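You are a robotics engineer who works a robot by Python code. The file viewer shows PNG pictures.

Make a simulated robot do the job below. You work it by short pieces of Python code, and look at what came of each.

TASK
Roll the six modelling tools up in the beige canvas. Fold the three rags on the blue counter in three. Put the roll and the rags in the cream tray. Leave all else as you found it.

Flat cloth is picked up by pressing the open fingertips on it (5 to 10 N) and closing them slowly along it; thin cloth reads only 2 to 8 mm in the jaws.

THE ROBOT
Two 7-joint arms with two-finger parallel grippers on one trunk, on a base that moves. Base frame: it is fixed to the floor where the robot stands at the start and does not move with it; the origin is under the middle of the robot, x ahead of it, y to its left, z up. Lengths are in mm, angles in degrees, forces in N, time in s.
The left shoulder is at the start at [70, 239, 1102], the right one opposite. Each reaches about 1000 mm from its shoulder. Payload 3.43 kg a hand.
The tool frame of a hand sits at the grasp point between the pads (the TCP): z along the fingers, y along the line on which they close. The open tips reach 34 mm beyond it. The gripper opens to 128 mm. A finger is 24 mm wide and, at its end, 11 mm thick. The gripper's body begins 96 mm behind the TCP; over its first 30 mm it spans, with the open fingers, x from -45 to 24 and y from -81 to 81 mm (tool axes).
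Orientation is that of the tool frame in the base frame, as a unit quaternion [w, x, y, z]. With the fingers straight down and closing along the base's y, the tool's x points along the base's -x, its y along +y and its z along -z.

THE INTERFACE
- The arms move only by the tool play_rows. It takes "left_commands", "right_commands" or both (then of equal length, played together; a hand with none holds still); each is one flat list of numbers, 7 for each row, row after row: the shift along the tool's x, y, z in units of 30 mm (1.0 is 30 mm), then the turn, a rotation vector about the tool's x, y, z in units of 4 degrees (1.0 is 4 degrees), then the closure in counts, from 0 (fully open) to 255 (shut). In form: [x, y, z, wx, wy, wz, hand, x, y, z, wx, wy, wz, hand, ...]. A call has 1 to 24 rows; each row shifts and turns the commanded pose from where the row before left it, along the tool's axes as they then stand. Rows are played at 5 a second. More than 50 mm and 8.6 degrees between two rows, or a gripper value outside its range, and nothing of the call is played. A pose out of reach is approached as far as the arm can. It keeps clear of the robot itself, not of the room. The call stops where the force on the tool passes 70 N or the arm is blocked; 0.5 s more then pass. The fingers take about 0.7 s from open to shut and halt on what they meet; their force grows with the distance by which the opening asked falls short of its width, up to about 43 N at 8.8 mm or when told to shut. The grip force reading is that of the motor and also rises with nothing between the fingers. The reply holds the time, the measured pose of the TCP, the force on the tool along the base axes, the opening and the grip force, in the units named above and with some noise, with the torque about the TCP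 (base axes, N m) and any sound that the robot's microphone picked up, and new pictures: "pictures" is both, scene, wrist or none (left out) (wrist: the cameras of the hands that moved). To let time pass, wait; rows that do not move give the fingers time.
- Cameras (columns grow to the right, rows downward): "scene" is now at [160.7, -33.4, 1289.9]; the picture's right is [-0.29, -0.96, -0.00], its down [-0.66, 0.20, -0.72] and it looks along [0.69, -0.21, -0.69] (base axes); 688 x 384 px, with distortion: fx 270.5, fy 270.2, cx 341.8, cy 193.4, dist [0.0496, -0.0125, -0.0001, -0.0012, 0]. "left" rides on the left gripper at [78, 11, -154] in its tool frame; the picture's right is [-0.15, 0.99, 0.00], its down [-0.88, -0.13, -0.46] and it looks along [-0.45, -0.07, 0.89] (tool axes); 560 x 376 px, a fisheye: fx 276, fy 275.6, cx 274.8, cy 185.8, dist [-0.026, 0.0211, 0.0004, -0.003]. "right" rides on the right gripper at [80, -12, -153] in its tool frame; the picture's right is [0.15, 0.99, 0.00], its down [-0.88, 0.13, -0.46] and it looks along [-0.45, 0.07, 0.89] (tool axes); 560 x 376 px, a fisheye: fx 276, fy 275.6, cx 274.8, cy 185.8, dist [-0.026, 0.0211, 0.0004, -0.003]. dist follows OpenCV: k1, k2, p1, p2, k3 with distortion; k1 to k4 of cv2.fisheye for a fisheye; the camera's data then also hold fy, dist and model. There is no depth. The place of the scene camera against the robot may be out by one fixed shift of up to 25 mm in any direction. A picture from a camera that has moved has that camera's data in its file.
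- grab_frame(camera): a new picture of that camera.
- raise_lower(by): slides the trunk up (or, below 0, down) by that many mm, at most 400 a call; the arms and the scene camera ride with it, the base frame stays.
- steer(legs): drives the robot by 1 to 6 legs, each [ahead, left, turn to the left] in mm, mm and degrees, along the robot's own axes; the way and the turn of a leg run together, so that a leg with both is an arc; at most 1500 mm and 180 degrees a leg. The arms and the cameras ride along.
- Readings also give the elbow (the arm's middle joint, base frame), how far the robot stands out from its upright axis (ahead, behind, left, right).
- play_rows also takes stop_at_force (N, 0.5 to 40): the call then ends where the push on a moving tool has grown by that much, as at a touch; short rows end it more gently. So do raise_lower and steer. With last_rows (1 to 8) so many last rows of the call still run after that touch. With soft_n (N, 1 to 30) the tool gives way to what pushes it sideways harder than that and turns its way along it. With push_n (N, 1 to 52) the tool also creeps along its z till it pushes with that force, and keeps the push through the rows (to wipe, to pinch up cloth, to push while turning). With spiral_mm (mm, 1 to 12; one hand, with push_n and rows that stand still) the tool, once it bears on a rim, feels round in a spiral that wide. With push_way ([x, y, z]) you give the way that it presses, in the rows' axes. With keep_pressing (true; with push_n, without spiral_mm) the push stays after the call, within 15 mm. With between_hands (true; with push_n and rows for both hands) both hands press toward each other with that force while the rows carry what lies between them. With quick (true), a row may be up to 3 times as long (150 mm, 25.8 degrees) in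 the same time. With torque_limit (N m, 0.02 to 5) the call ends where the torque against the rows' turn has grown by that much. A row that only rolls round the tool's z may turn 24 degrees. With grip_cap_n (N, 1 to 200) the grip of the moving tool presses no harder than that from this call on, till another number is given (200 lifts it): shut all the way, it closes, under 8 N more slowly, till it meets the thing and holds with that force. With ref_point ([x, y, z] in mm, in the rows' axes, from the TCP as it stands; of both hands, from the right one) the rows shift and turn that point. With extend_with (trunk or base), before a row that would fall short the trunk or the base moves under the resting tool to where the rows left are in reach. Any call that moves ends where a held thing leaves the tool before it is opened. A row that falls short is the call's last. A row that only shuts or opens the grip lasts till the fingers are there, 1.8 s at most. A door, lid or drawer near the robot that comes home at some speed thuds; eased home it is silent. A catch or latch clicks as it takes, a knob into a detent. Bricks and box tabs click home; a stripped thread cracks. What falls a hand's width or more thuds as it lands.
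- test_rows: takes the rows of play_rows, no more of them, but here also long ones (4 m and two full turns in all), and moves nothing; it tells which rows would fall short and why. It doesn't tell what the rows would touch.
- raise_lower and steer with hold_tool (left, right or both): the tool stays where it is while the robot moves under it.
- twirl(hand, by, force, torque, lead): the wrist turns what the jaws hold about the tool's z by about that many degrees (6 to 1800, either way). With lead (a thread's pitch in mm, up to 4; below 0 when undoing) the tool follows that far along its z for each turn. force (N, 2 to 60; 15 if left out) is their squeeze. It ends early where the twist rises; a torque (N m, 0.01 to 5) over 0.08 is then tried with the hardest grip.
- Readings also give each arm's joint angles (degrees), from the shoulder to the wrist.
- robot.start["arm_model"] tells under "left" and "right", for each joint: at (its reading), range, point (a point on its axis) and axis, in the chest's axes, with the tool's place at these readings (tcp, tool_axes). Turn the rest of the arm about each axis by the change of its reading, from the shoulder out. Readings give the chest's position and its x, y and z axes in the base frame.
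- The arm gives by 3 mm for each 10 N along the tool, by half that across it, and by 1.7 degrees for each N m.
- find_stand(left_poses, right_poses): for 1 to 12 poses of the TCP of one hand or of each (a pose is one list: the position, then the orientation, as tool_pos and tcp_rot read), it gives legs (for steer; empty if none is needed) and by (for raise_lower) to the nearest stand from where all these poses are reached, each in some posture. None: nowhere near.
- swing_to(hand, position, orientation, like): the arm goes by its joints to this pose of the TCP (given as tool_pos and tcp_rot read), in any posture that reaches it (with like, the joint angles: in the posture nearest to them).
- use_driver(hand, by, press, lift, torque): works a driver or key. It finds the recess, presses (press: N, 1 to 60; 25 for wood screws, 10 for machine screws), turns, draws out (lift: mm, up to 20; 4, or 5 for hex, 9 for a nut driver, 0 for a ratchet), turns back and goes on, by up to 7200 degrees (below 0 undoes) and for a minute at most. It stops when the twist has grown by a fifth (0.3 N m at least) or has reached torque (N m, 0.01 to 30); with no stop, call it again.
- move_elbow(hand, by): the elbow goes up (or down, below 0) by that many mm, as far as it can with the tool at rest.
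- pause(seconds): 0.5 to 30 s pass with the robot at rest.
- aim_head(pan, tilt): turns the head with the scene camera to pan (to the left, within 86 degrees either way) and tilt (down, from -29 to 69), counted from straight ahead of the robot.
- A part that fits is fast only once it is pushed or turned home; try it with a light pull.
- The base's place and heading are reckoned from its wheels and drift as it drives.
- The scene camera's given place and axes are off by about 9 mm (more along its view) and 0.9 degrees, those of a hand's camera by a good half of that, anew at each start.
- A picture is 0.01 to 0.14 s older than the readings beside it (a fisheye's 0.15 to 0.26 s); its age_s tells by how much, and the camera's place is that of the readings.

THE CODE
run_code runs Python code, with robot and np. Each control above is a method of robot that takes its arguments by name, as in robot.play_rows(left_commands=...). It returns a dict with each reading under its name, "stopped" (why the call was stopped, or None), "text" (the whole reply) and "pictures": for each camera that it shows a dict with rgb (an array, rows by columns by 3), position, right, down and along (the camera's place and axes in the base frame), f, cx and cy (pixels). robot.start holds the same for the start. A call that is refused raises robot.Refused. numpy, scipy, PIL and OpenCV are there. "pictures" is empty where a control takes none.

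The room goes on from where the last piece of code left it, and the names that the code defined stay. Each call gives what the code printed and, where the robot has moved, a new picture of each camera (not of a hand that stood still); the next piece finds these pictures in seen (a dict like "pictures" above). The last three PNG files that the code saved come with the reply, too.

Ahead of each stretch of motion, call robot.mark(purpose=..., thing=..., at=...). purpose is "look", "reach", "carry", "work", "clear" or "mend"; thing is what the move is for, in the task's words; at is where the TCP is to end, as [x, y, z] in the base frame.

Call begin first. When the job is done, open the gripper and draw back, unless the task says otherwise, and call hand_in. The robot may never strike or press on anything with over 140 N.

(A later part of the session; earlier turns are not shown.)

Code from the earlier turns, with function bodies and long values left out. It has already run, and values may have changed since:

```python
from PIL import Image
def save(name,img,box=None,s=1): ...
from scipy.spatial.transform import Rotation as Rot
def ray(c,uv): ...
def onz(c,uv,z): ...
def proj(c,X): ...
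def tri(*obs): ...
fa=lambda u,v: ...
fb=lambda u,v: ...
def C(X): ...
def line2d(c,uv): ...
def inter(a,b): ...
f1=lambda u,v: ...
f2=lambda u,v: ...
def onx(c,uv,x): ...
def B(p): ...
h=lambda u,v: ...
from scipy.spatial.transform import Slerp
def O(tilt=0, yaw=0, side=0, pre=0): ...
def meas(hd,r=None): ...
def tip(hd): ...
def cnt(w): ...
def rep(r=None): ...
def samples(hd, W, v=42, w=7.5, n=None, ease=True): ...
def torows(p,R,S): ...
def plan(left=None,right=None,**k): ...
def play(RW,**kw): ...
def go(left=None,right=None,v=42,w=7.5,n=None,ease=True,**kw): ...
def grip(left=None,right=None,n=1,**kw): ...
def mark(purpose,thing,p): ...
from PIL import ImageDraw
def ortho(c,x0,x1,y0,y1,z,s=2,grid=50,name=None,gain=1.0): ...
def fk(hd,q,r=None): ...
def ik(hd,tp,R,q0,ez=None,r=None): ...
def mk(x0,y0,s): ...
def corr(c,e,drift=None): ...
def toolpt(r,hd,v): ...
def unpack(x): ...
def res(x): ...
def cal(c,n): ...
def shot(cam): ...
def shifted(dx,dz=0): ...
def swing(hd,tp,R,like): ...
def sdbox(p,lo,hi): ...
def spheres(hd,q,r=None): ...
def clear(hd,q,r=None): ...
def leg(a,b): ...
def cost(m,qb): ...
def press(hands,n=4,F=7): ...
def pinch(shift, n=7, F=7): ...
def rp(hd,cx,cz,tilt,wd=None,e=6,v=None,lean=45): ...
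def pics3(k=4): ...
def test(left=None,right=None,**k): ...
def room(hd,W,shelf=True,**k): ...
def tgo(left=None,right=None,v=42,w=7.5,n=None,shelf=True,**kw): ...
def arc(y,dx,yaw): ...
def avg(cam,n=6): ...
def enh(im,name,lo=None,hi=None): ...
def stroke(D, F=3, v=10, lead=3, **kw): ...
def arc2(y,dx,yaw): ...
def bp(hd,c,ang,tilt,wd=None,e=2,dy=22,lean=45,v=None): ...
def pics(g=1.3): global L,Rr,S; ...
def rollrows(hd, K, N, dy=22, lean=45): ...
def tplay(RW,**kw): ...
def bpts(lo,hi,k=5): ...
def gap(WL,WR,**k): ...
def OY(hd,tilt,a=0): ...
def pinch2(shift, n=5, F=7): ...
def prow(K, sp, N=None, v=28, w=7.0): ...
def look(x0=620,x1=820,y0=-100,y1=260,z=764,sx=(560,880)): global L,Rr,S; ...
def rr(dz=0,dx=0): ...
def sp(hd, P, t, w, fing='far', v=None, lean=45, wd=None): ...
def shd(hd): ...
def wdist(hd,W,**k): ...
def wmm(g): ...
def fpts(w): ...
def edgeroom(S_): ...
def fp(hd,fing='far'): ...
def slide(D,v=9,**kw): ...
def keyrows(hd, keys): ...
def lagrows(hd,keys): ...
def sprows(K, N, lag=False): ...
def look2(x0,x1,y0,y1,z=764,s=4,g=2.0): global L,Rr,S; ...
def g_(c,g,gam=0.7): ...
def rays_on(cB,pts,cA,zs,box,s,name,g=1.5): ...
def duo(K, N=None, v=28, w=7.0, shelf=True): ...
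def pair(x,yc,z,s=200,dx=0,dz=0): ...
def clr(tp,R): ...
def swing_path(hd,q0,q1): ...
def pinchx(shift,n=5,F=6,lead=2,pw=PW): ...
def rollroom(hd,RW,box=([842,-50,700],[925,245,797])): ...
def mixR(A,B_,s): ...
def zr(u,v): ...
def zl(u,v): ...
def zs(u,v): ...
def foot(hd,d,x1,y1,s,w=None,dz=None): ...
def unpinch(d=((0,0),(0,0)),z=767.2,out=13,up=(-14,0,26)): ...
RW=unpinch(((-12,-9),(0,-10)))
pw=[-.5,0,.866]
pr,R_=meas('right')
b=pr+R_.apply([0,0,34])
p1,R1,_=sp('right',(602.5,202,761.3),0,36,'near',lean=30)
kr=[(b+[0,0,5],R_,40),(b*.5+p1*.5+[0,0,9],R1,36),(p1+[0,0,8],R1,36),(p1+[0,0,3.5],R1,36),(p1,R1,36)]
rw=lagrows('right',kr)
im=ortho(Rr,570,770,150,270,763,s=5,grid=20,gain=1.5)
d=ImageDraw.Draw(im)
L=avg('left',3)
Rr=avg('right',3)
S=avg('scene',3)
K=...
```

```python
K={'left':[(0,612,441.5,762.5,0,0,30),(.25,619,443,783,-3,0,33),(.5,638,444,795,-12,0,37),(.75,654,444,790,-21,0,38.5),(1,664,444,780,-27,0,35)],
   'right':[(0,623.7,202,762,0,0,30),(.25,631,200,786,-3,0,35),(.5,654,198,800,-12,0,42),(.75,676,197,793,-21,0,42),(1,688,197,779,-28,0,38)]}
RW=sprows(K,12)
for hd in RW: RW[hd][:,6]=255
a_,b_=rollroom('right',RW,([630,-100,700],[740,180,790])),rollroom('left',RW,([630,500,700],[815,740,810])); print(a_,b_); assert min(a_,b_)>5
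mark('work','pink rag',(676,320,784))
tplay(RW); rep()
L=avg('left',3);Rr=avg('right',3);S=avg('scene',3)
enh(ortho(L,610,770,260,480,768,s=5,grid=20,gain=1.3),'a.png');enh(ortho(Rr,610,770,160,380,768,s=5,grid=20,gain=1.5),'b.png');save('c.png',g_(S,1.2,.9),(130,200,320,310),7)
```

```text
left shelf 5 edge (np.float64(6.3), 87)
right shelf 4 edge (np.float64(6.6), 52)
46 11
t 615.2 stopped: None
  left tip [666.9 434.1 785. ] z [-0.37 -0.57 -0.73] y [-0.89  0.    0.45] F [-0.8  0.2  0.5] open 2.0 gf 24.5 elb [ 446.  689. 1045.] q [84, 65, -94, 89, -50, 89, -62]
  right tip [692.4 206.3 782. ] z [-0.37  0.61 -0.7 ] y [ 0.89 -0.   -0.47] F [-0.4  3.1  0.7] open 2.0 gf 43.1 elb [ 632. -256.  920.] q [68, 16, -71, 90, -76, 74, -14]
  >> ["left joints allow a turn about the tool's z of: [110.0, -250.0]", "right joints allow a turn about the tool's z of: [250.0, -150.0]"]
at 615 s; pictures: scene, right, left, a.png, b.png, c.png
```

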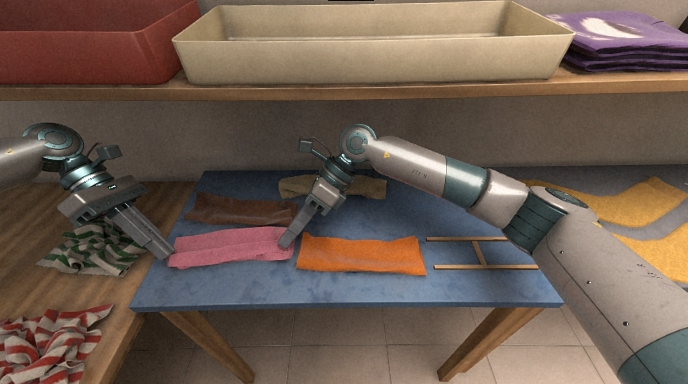

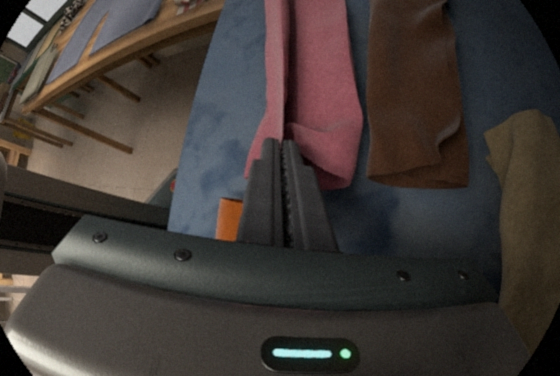

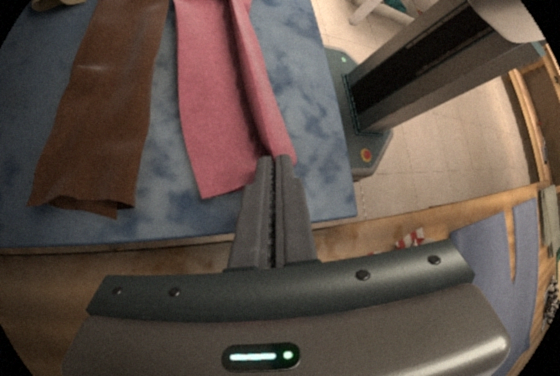

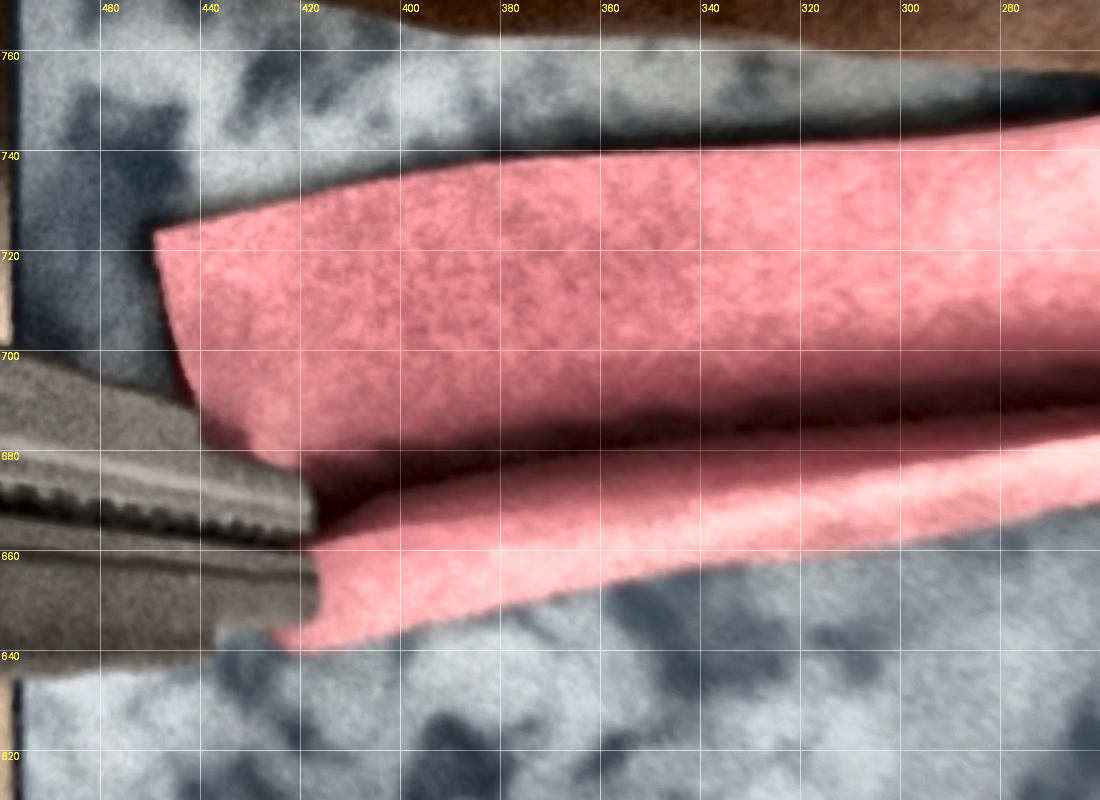

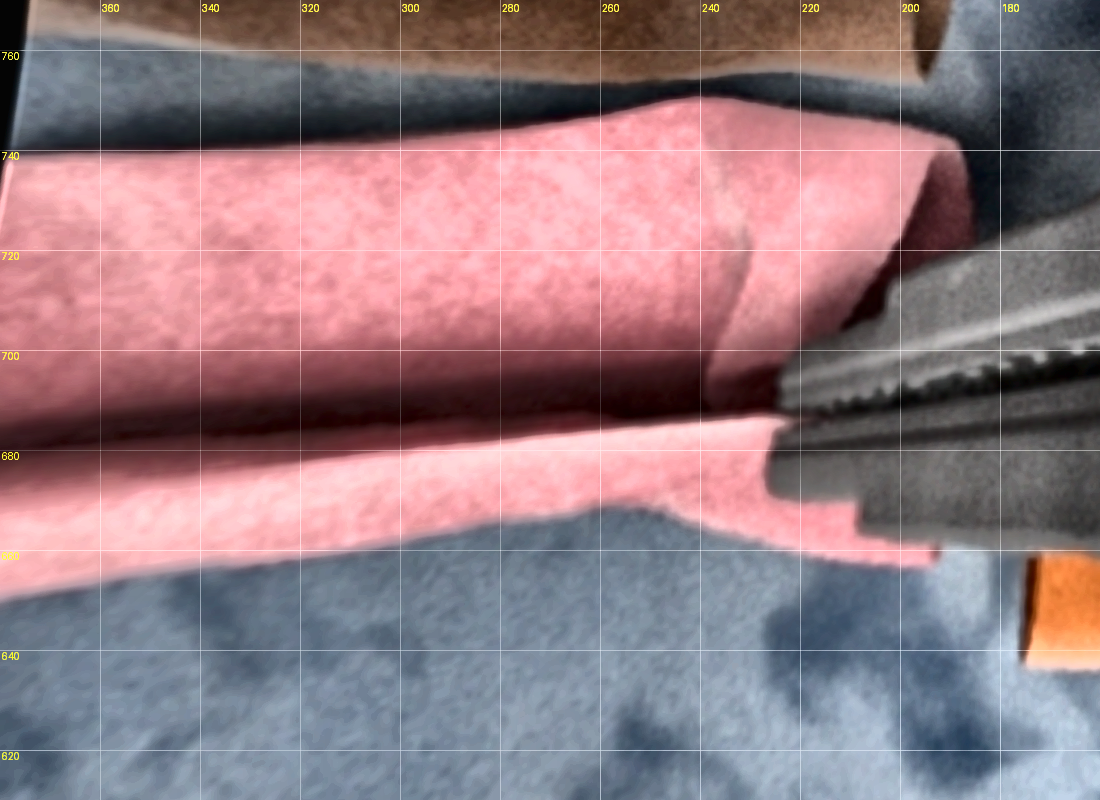

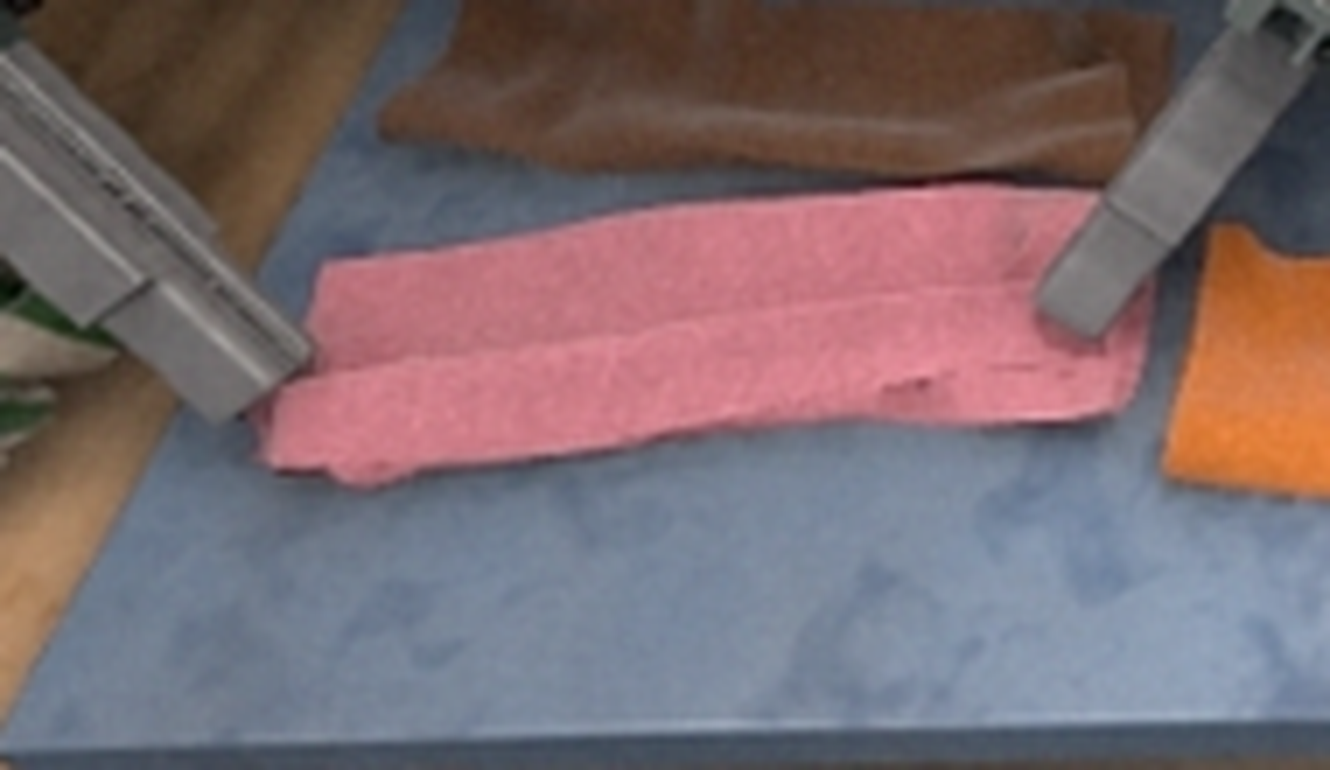

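```python
L=avg('left',8);Rr=avg('right',8);S=avg('scene',8)
enh(Image.fromarray(g_(L,1.4,1.0)).crop((160,0,330,215)).resize((850,1075),Image.BICUBIC),'a.png')
enh(Image.fromarray(g_(Rr,1.7,1.0)).crop((220,0,380,200)).resize((880,1100),Image.BICUBIC),'b.png')
enh(Image.fromarray(g_(S,1.1,1.0)).crop((160,220,305,275)).resize((1450,550),Image.BICUBIC),'c.png')
print(C(np.array(L['position'])),C(np.array(Rr['position'])))
```

```text
[749.1 476.  976. ] [769.7 148.8 956.9]
at 615 s; pictures: a.png, b.png, c.png
```

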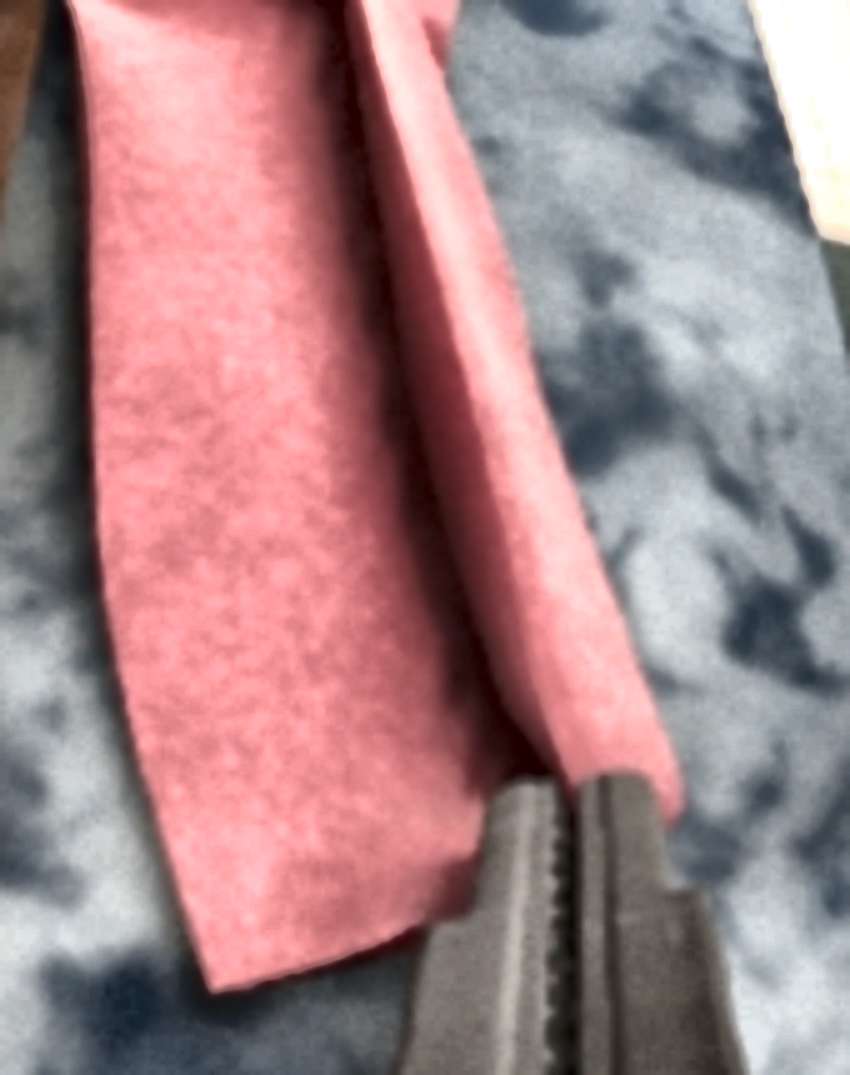

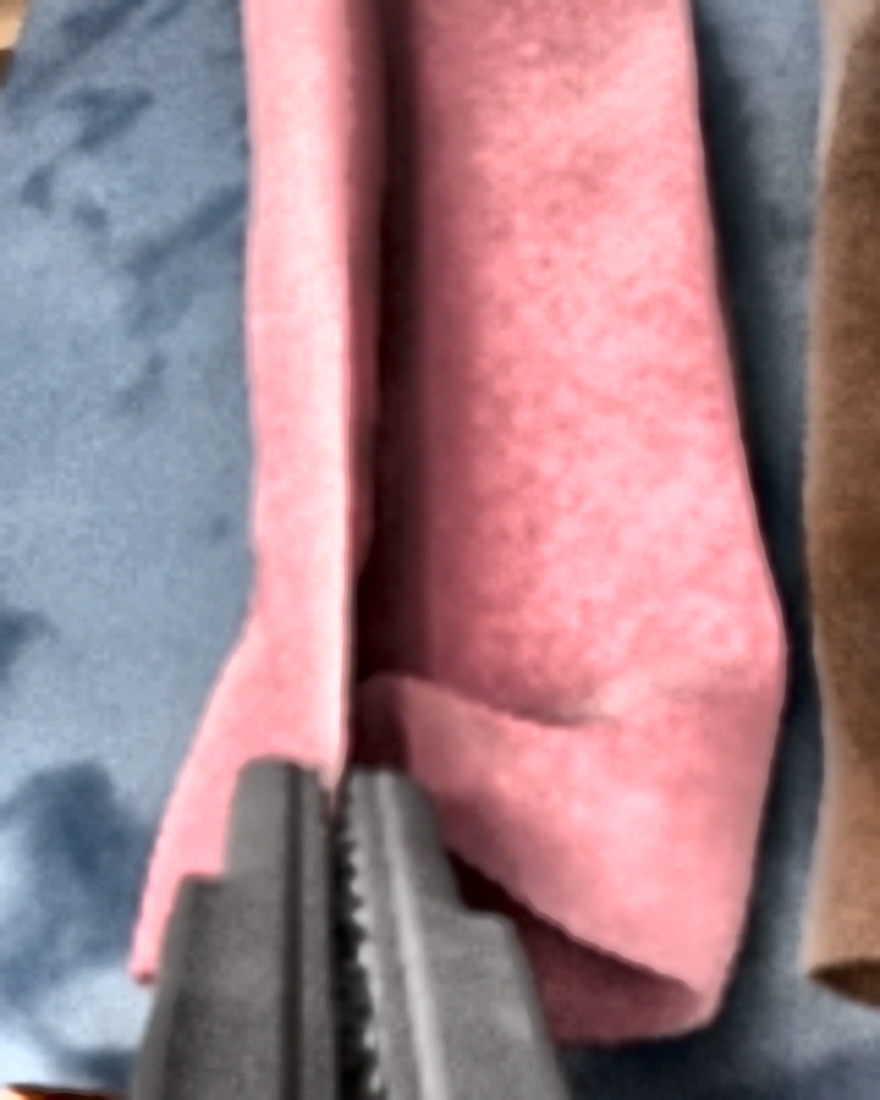

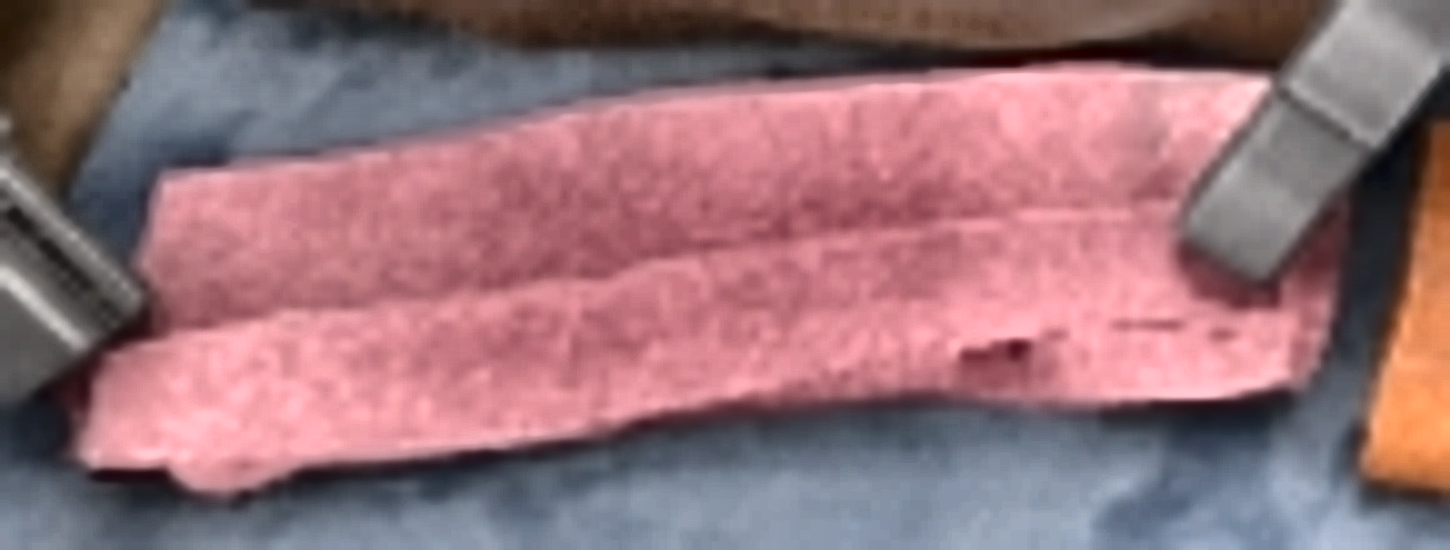

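```python
K={'left':[(0,664,444,780,-27,0,35),(.25,650,444,789,-19,0,38.5),(.5,632,444,790,-10,0,37),(.78,614,444,777,-2,0,33),(1,609,443,763,0,0,31)],
   'right':[(0,688,197,779,-28,0,38),(.25,670,197,791,-19,0,42),(.5,645,197,793,-10,0,41),(.78,619,198,778,-2,0,35),(1,609,199,763,0,0,31)]}
RW=sprows(K,11)
for hd in RW: RW[hd][:,6]=255
mark('mend','pink rag',(609,321,768))
tplay(RW); rep()
L=avg('left',3);Rr=avg('right',3);S=avg('scene',3)
enh(ortho(S,560,800,140,500,763,s=3.5,grid=20),'c.png')
```

```text
left shelf 5 edge (np.float64(2.0), 92)
right shelf 8 edge (np.float64(2.0), 57)
t 618.2 stopped: None
  left tip [608.9 434.4 769.3] z [ 0.   -0.51 -0.86] y [-1.   -0.01  0.  ] F [-0.   1.9  2.1] open 2.0 gf 24.7 elb [ 315.  736. 1058.] q [81, 84, -91, 119, -68, 65, -63]
  right tip [609.1 207.8 768.6] z [ 0.    0.51 -0.86] y [ 1. -0. -0.] F [0.8 2.  1. ] open 2.0 gf 43.0 elb [ 638. -264.  943.] q [72, 18, -81, 121, -110, 71, 12]
  >> ["left joints allow a turn about the tool's z of: [110.0, -230.0]", "right joints allow a turn about the tool's z of: [180.0, -270.0]"]
at 618 s; pictures: scene, right, left, c.png
```

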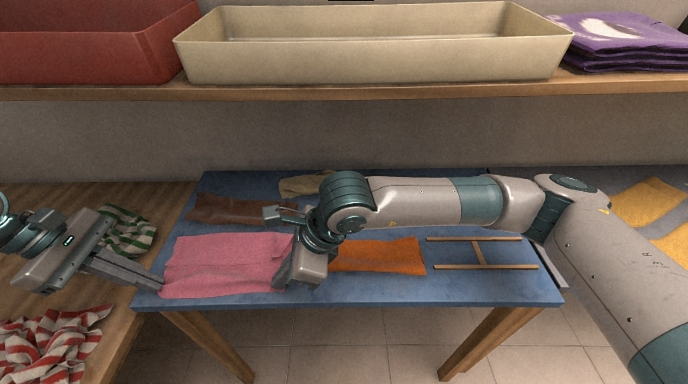

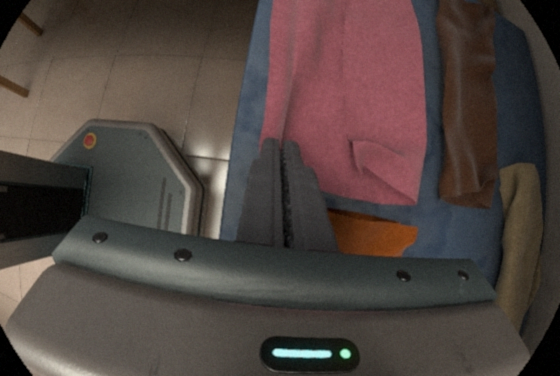

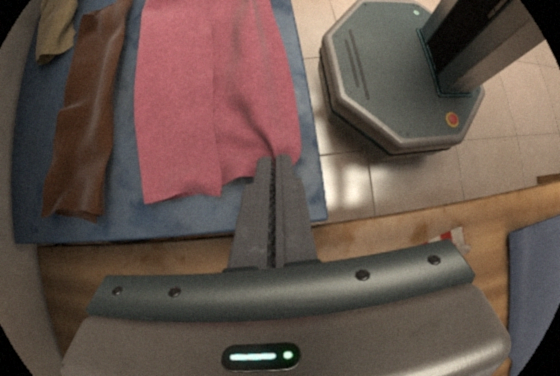

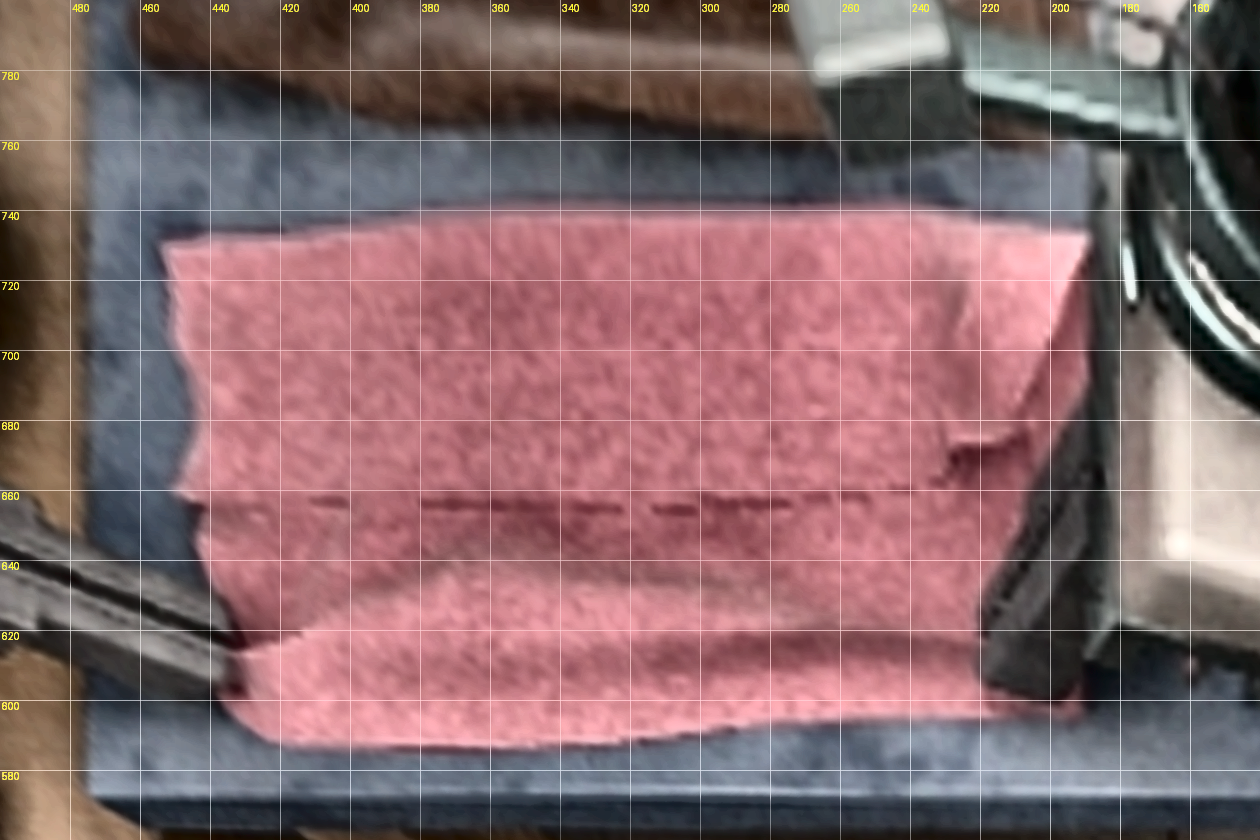

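```python
K={'left':[(0,609,443,763,0,0,31),(.08,609,443,762.1,0,0,31),(.2,604,443,762.1,0,14,31),(.34,598,443,762.1,0,30,31),(.46,597,444,775,0,30,32),(.62,630,443,793,2,27,35),(.82,690,441,793,2,24,38),(1,720,440,786,0,24,39)],
   'right':[(0,609,199,763,0,0,31),(.08,609,199,762,0,0,31),(.2,604,199,762,0,14,31),(.34,598,199,762,0,28,31),(.46,597,198,775,0,28,32),(.62,630,199,795,2,26,35),(.82,690,200,796,2,24,39),(1,722,200,789,0,24,40)]}
RW=sprows(K,16)
for hd in RW: RW[hd][1:,6]=RW[hd][:-1,6].copy(); RW[hd][:2,6]=255
mark('reach','pink rag',(721,320,793))
tplay(RW); rep()
L=avg('left',4);Rr=avg('right',4);S=avg('scene',3)
im=ortho(L,660,790,370,480,768,s=7,grid=20,gain=1.3); d=ImageDraw.Draw(im); foot('left',d,790,480,7); im.save('a.png')
im=ortho(Rr,660,790,160,270,768,s=7,grid=20,gain=1.5); d=ImageDraw.Draw(im); foot('right',d,790,270,7); im.save('b.png')
enh(ortho(S,550,800,140,500,763,s=3.5,grid=20),'c.png')
```

```text
left shelf 4 edge (np.float64(1.1), 113)
right shelf 3 edge (np.float64(1.0), 95)
t 621.8 stopped: None
  left tip [719.8 430.4 792.8] z [-0.01 -0.63 -0.78] y [-1.    0.01 -0.  ] F [-0.7  1.   0.2] open 25.0 gf 0.0 elb [ 402.  711. 1052.] q [84, 72, -92, 97, -56, 69, -75]
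  right tip [721.8 208.1 796.3] z [ 0.    0.64 -0.76] y [1. 0. 0.] F [0.3 1.9 0.8] open 23.8 gf 0.1 elb [ 632. -290.  946.] q [71, 21, -75, 105, -99, 62, -11]
  >> ["left joints allow a turn about the tool's z of: [100.0, -260.0]", "right joints allow a turn about the tool's z of: [200.0, -160.0]"]
at 622 s; pictures: scene, right, left, a.png, b.png, c.png
```

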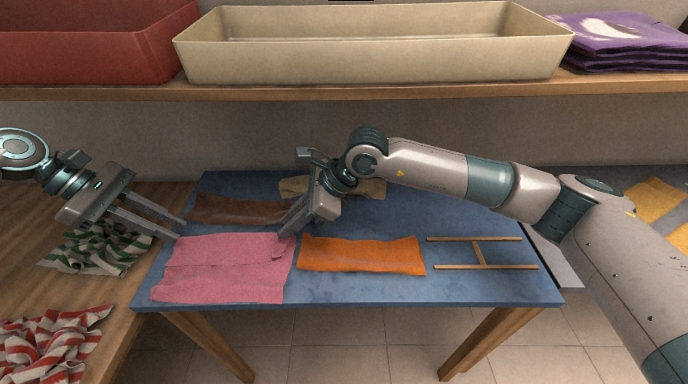

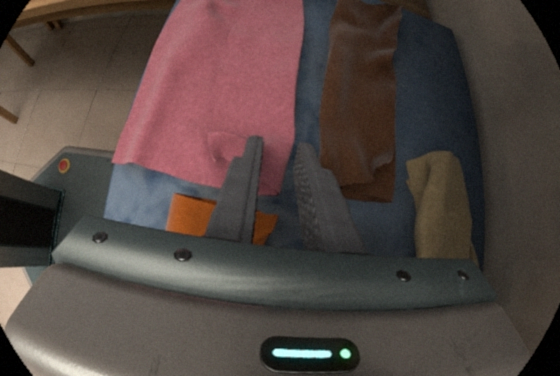

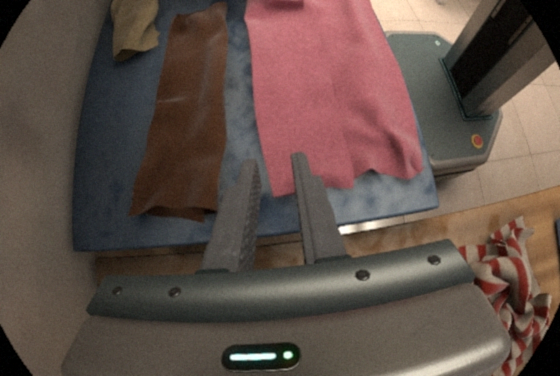

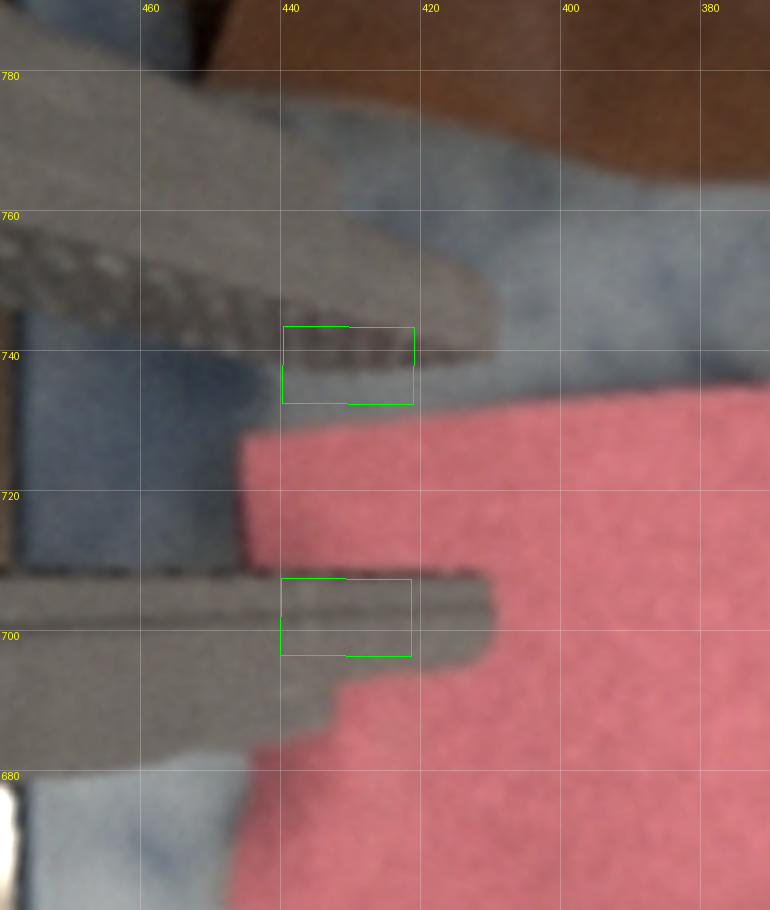

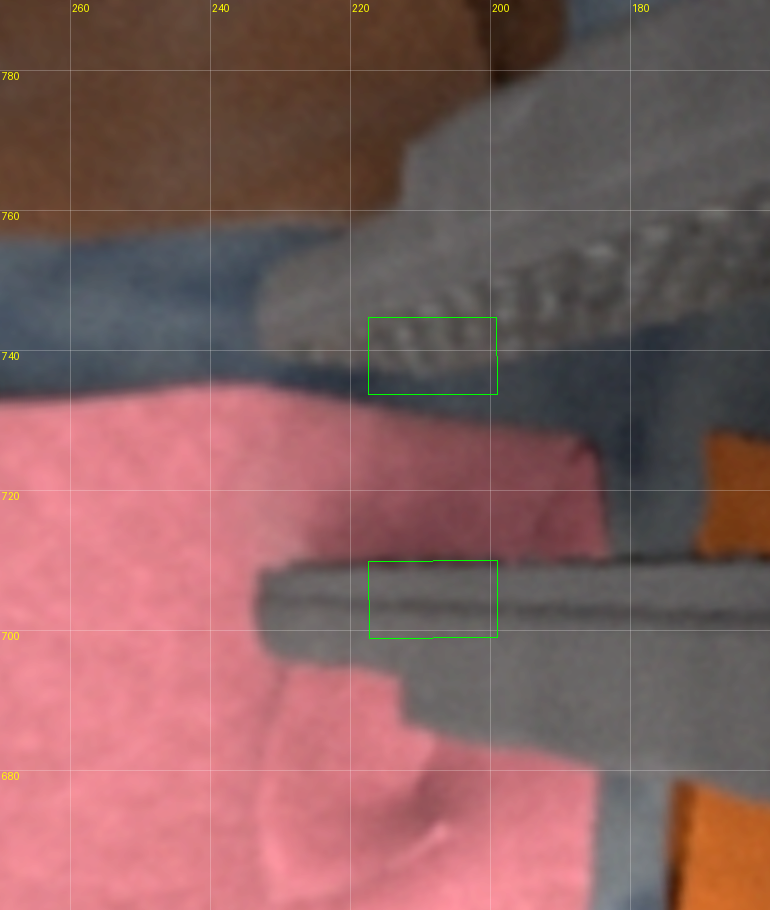

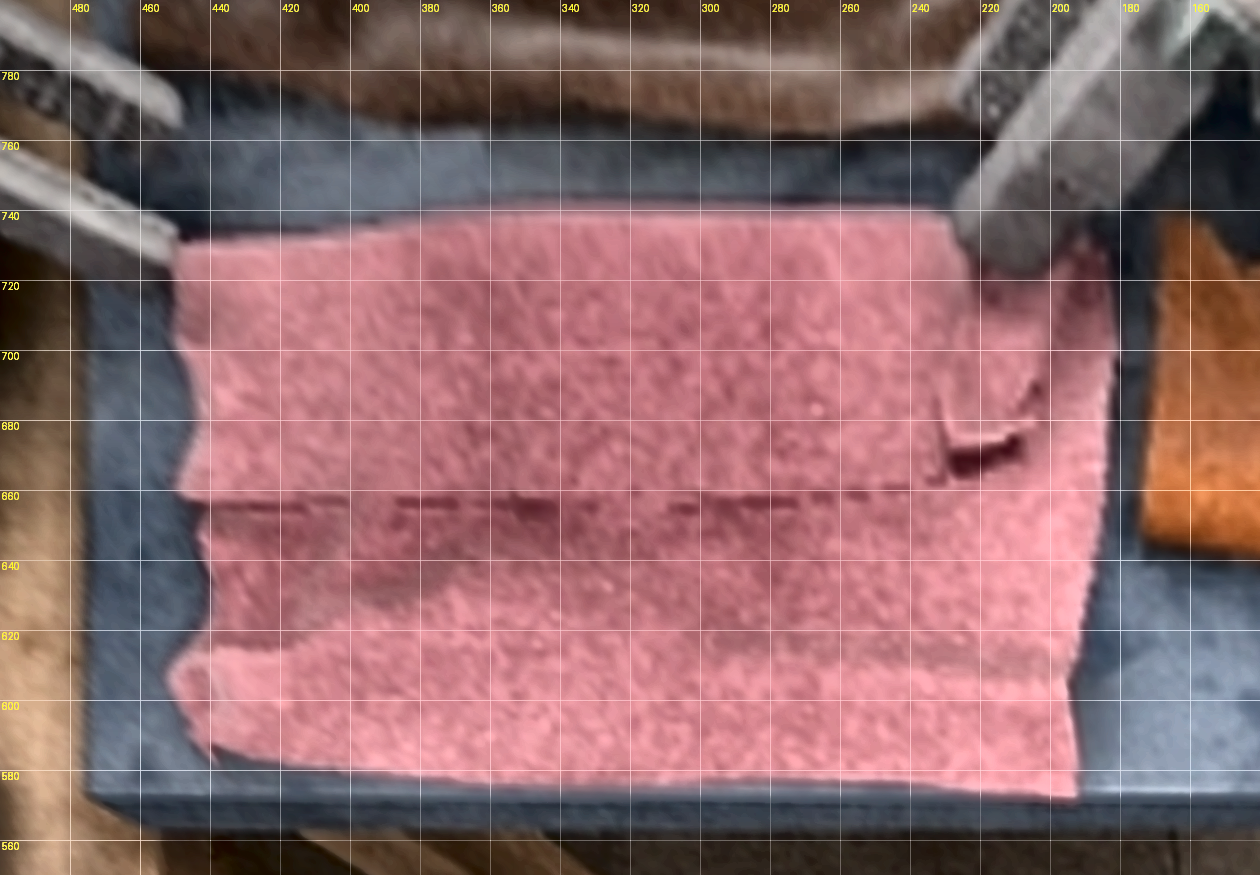

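```python
mark('reach','pink rag',(724,318,769))
tgo([sp('left',(711,434,762.7),0,25,'near',lean=35)],[sp('right',(712.5,203,762.6),0,24,'near',lean=35)],v=9); rep()
pw=[-float(np.sin(np.radians(35))),0,float(np.cos(np.radians(35)))]
mark('work','pink rag',(718,318,769))
pinchx({'left':(-7,0,0),'right':(-7,0,0)},lead=2,F=5,n=4,pw=pw); rep()
L=avg('left',4);Rr=avg('right',4);S=avg('scene',3)
enh(ortho(L,620,790,300,480,766,s=5,grid=20,gain=1.3),'a.png');enh(ortho(Rr,620,790,160,340,766,s=5,grid=20,gain=1.5),'b.png')
enh(ortho(S,550,800,140,500,763,s=3.5,grid=20),'c.png')
```

```text
t 623.4 stopped: None
  left tip [723.3 425.3 769.4] z [-0.   -0.58 -0.82] y [-1. -0.  0.] F [-0.7  2.   2.9] open 25.0 gf 0.2 elb [ 411.  707. 1048.] q [83, 71, -93, 98, -60, 66, -72]
  right tip [724.4 212.1 769.2] z [-0.01  0.57 -0.82] y [ 1.    0.   -0.01] F [0.  2.2 2.5] open 23.8 gf 0.1 elb [ 639. -269.  947.] q [72, 18, -78, 102, -100, 65, -10]
  >> ["left joints allow a turn about the tool's z of: [100.0, -260.0]", "right joints allow a turn about the tool's z of: [210.0, -160.0]"]
t 625.4 stopped: None
  left tip [717.4 424.7 769.1] z [ 0.01 -0.58 -0.82] y [-1.   -0.   -0.01] F [1.8 1.2 4.2] open 2.3 gf 23.9 elb [ 404.  709. 1048.] q [83, 72, -93, 100, -61, 66, -71]
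  right tip [718.  212.3 769.3] z [-0.    0.58 -0.82] y [ 1.  0. -0.] F [1.4 1.5 4.1] open 0.0 gf 6.8 elb [ 637. -271.  945.] q [72, 18, -78, 104, -101, 64, -9]
  >> ["left joints allow a turn about the tool's z of: [100.0, -250.0]", "right joints allow a turn about the tool's z of: [200.0, -160.0]"]
at 625 s; pictures: scene, right, left, a.png, b.png, c.png
```

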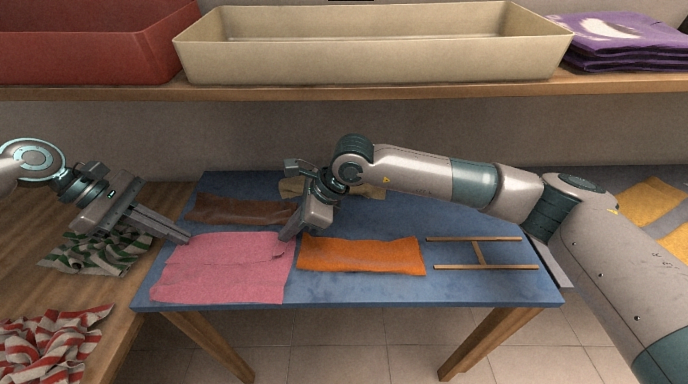

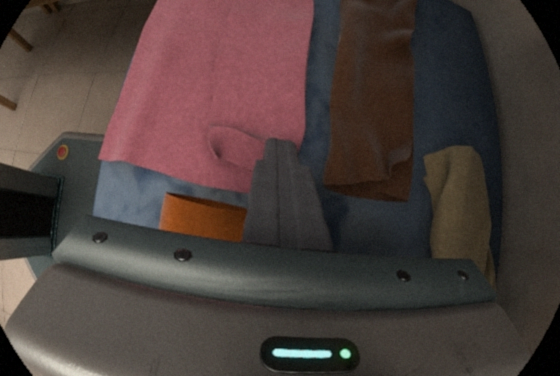

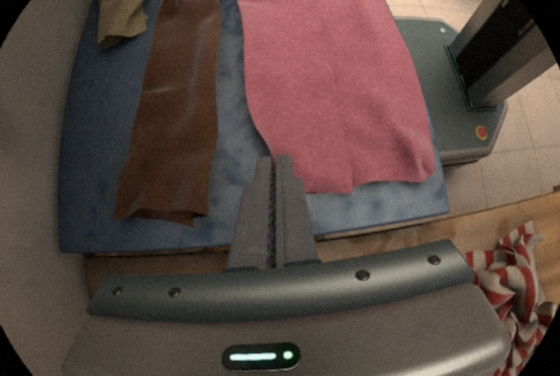

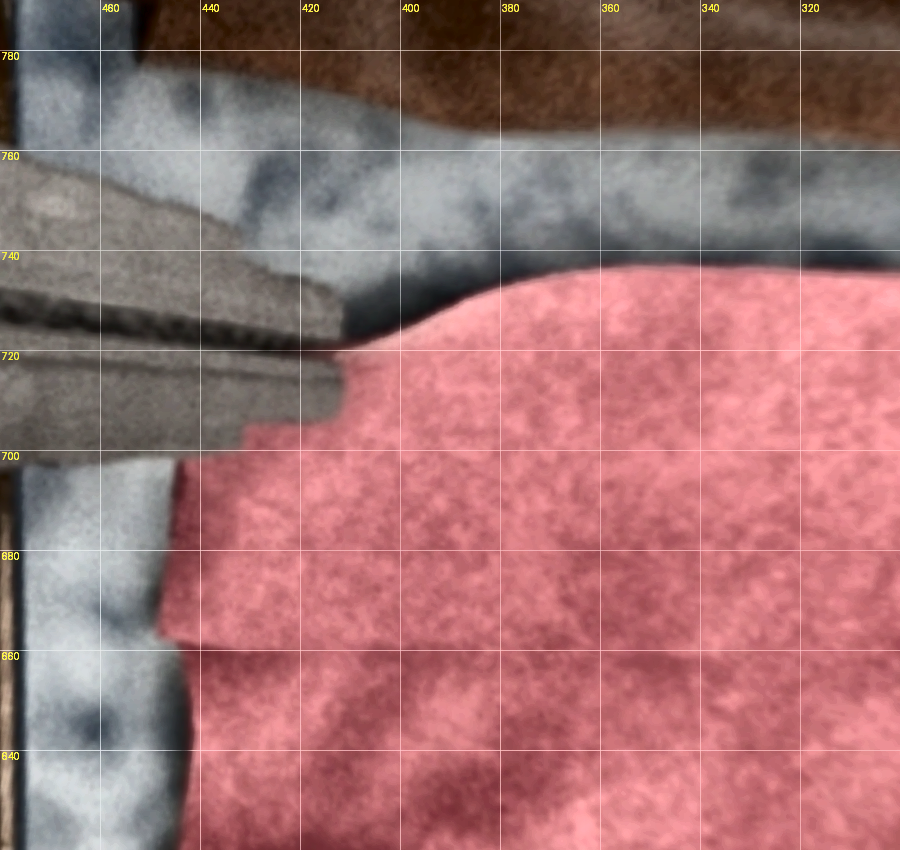

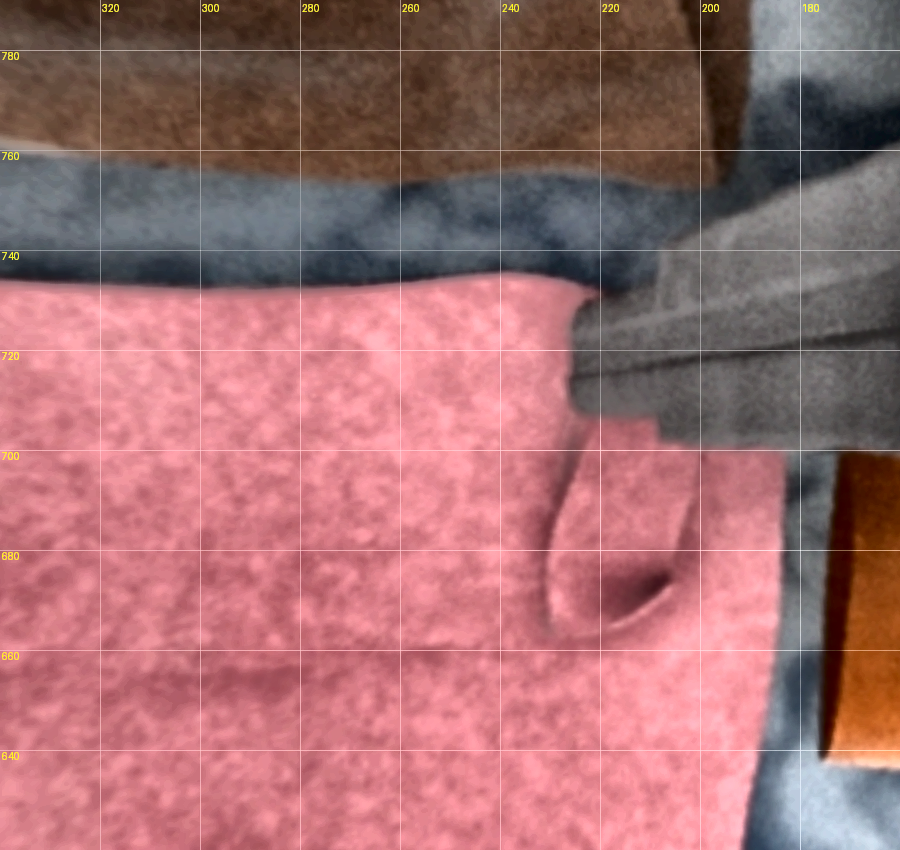

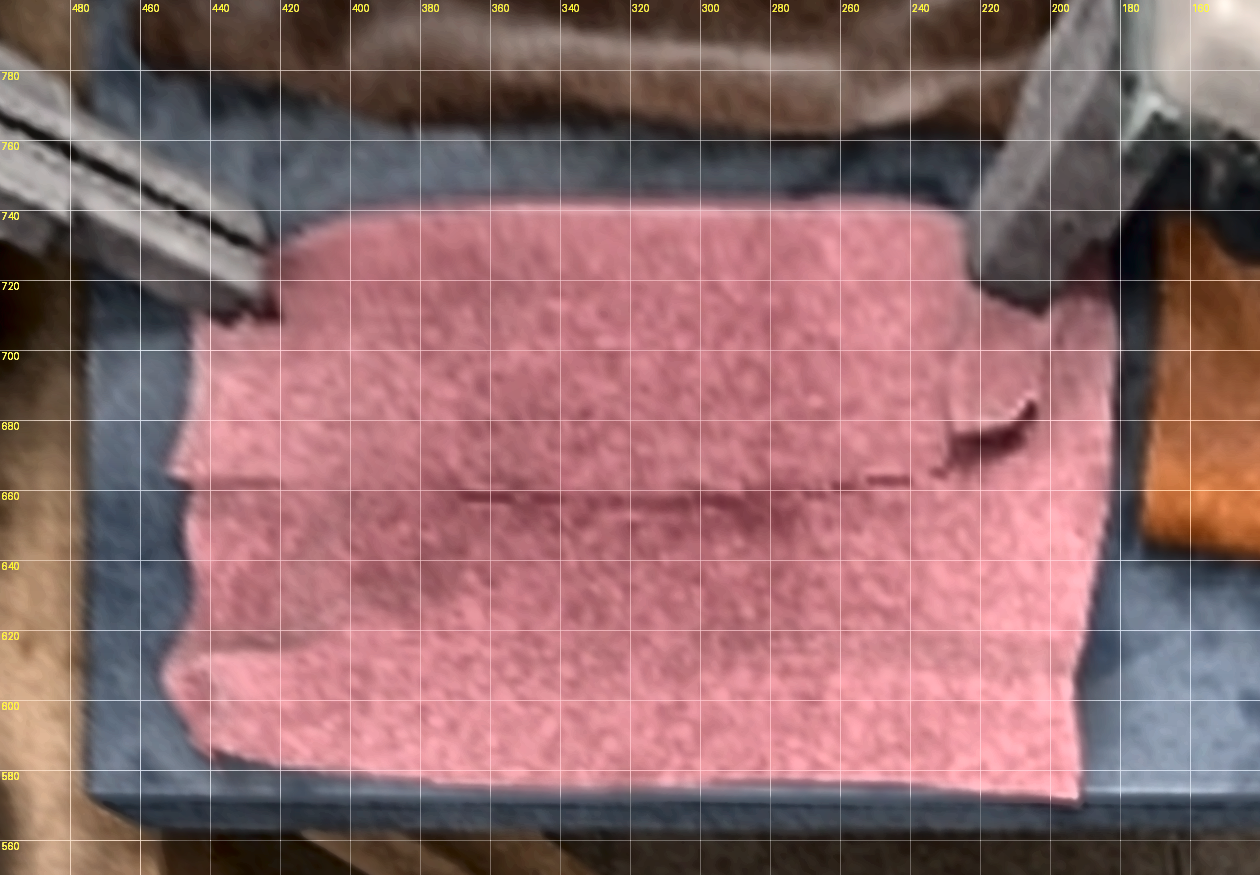

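```python
mark('mend','pink rag',(719,222,771))
pr,R_=meas('right'); b=pr+R_.apply([0,0,34]); p1,R1,_=sp('right',(702.5,213,764.2),0,35,'near',lean=28)
mid=Slerp([0,1],Rot.concatenate([R_,R1]))
kr=[(b+[0,0,6],R_,0),(b*.7+p1*.3+[0,0,13],mid(.2),20),(b*.3+p1*.7+[0,0,14],mid(.5),35),(p1+[0,0,8],mid(.8),35),(p1+[0,0,3],R1,35),(p1,R1,35)]
print([clr(k[0],k[1]) for k in kr])
rw=lagrows('right',kr); rw[:2,6]=255
tplay({'right':rw}); rep()
L=avg('left',3);Rr=avg('right',4)
im=ortho(Rr,650,780,160,290,766,s=7,grid=20,gain=1.5); d=ImageDraw.Draw(im); foot('right',d,780,290,7); im.save('a.png')
enh(Image.fromarray(g_(Rr,1.7,1.0)).crop((190,80,360,220)).resize((1020,840),Image.BICUBIC),'b.png')
```

```text
[(11, 55), (2, 47), (-3, 45), (-3, 49), (-2, 54), (0, 57)]
right edge room (np.float64(3.2), 92)
t 627.1 stopped: None
  left tip [717.2 424.7 769.1] z [ 0.01 -0.58 -0.82] y [-1.   -0.   -0.01] F [1.5 1.3 3.8] open 2.3 gf 23.9 elb [ 404.  709. 1048.] q [83, 72, -93, 100, -61, 66, -71]
  right tip [719.3 222.9 767.9] z [ 0.    0.47 -0.88] y [1. 0. 0.] F [0.3 1.9 2.1] open 35.1 gf 0.0 elb [ 652. -234.  969.] q [75, 14, -81, 100, -101, 70, -6]
  >> ["right joints allow a turn about the tool's z of: [200.0, -160.0]"]
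at 627 s; pictures: scene, right, a.png, b.png
```

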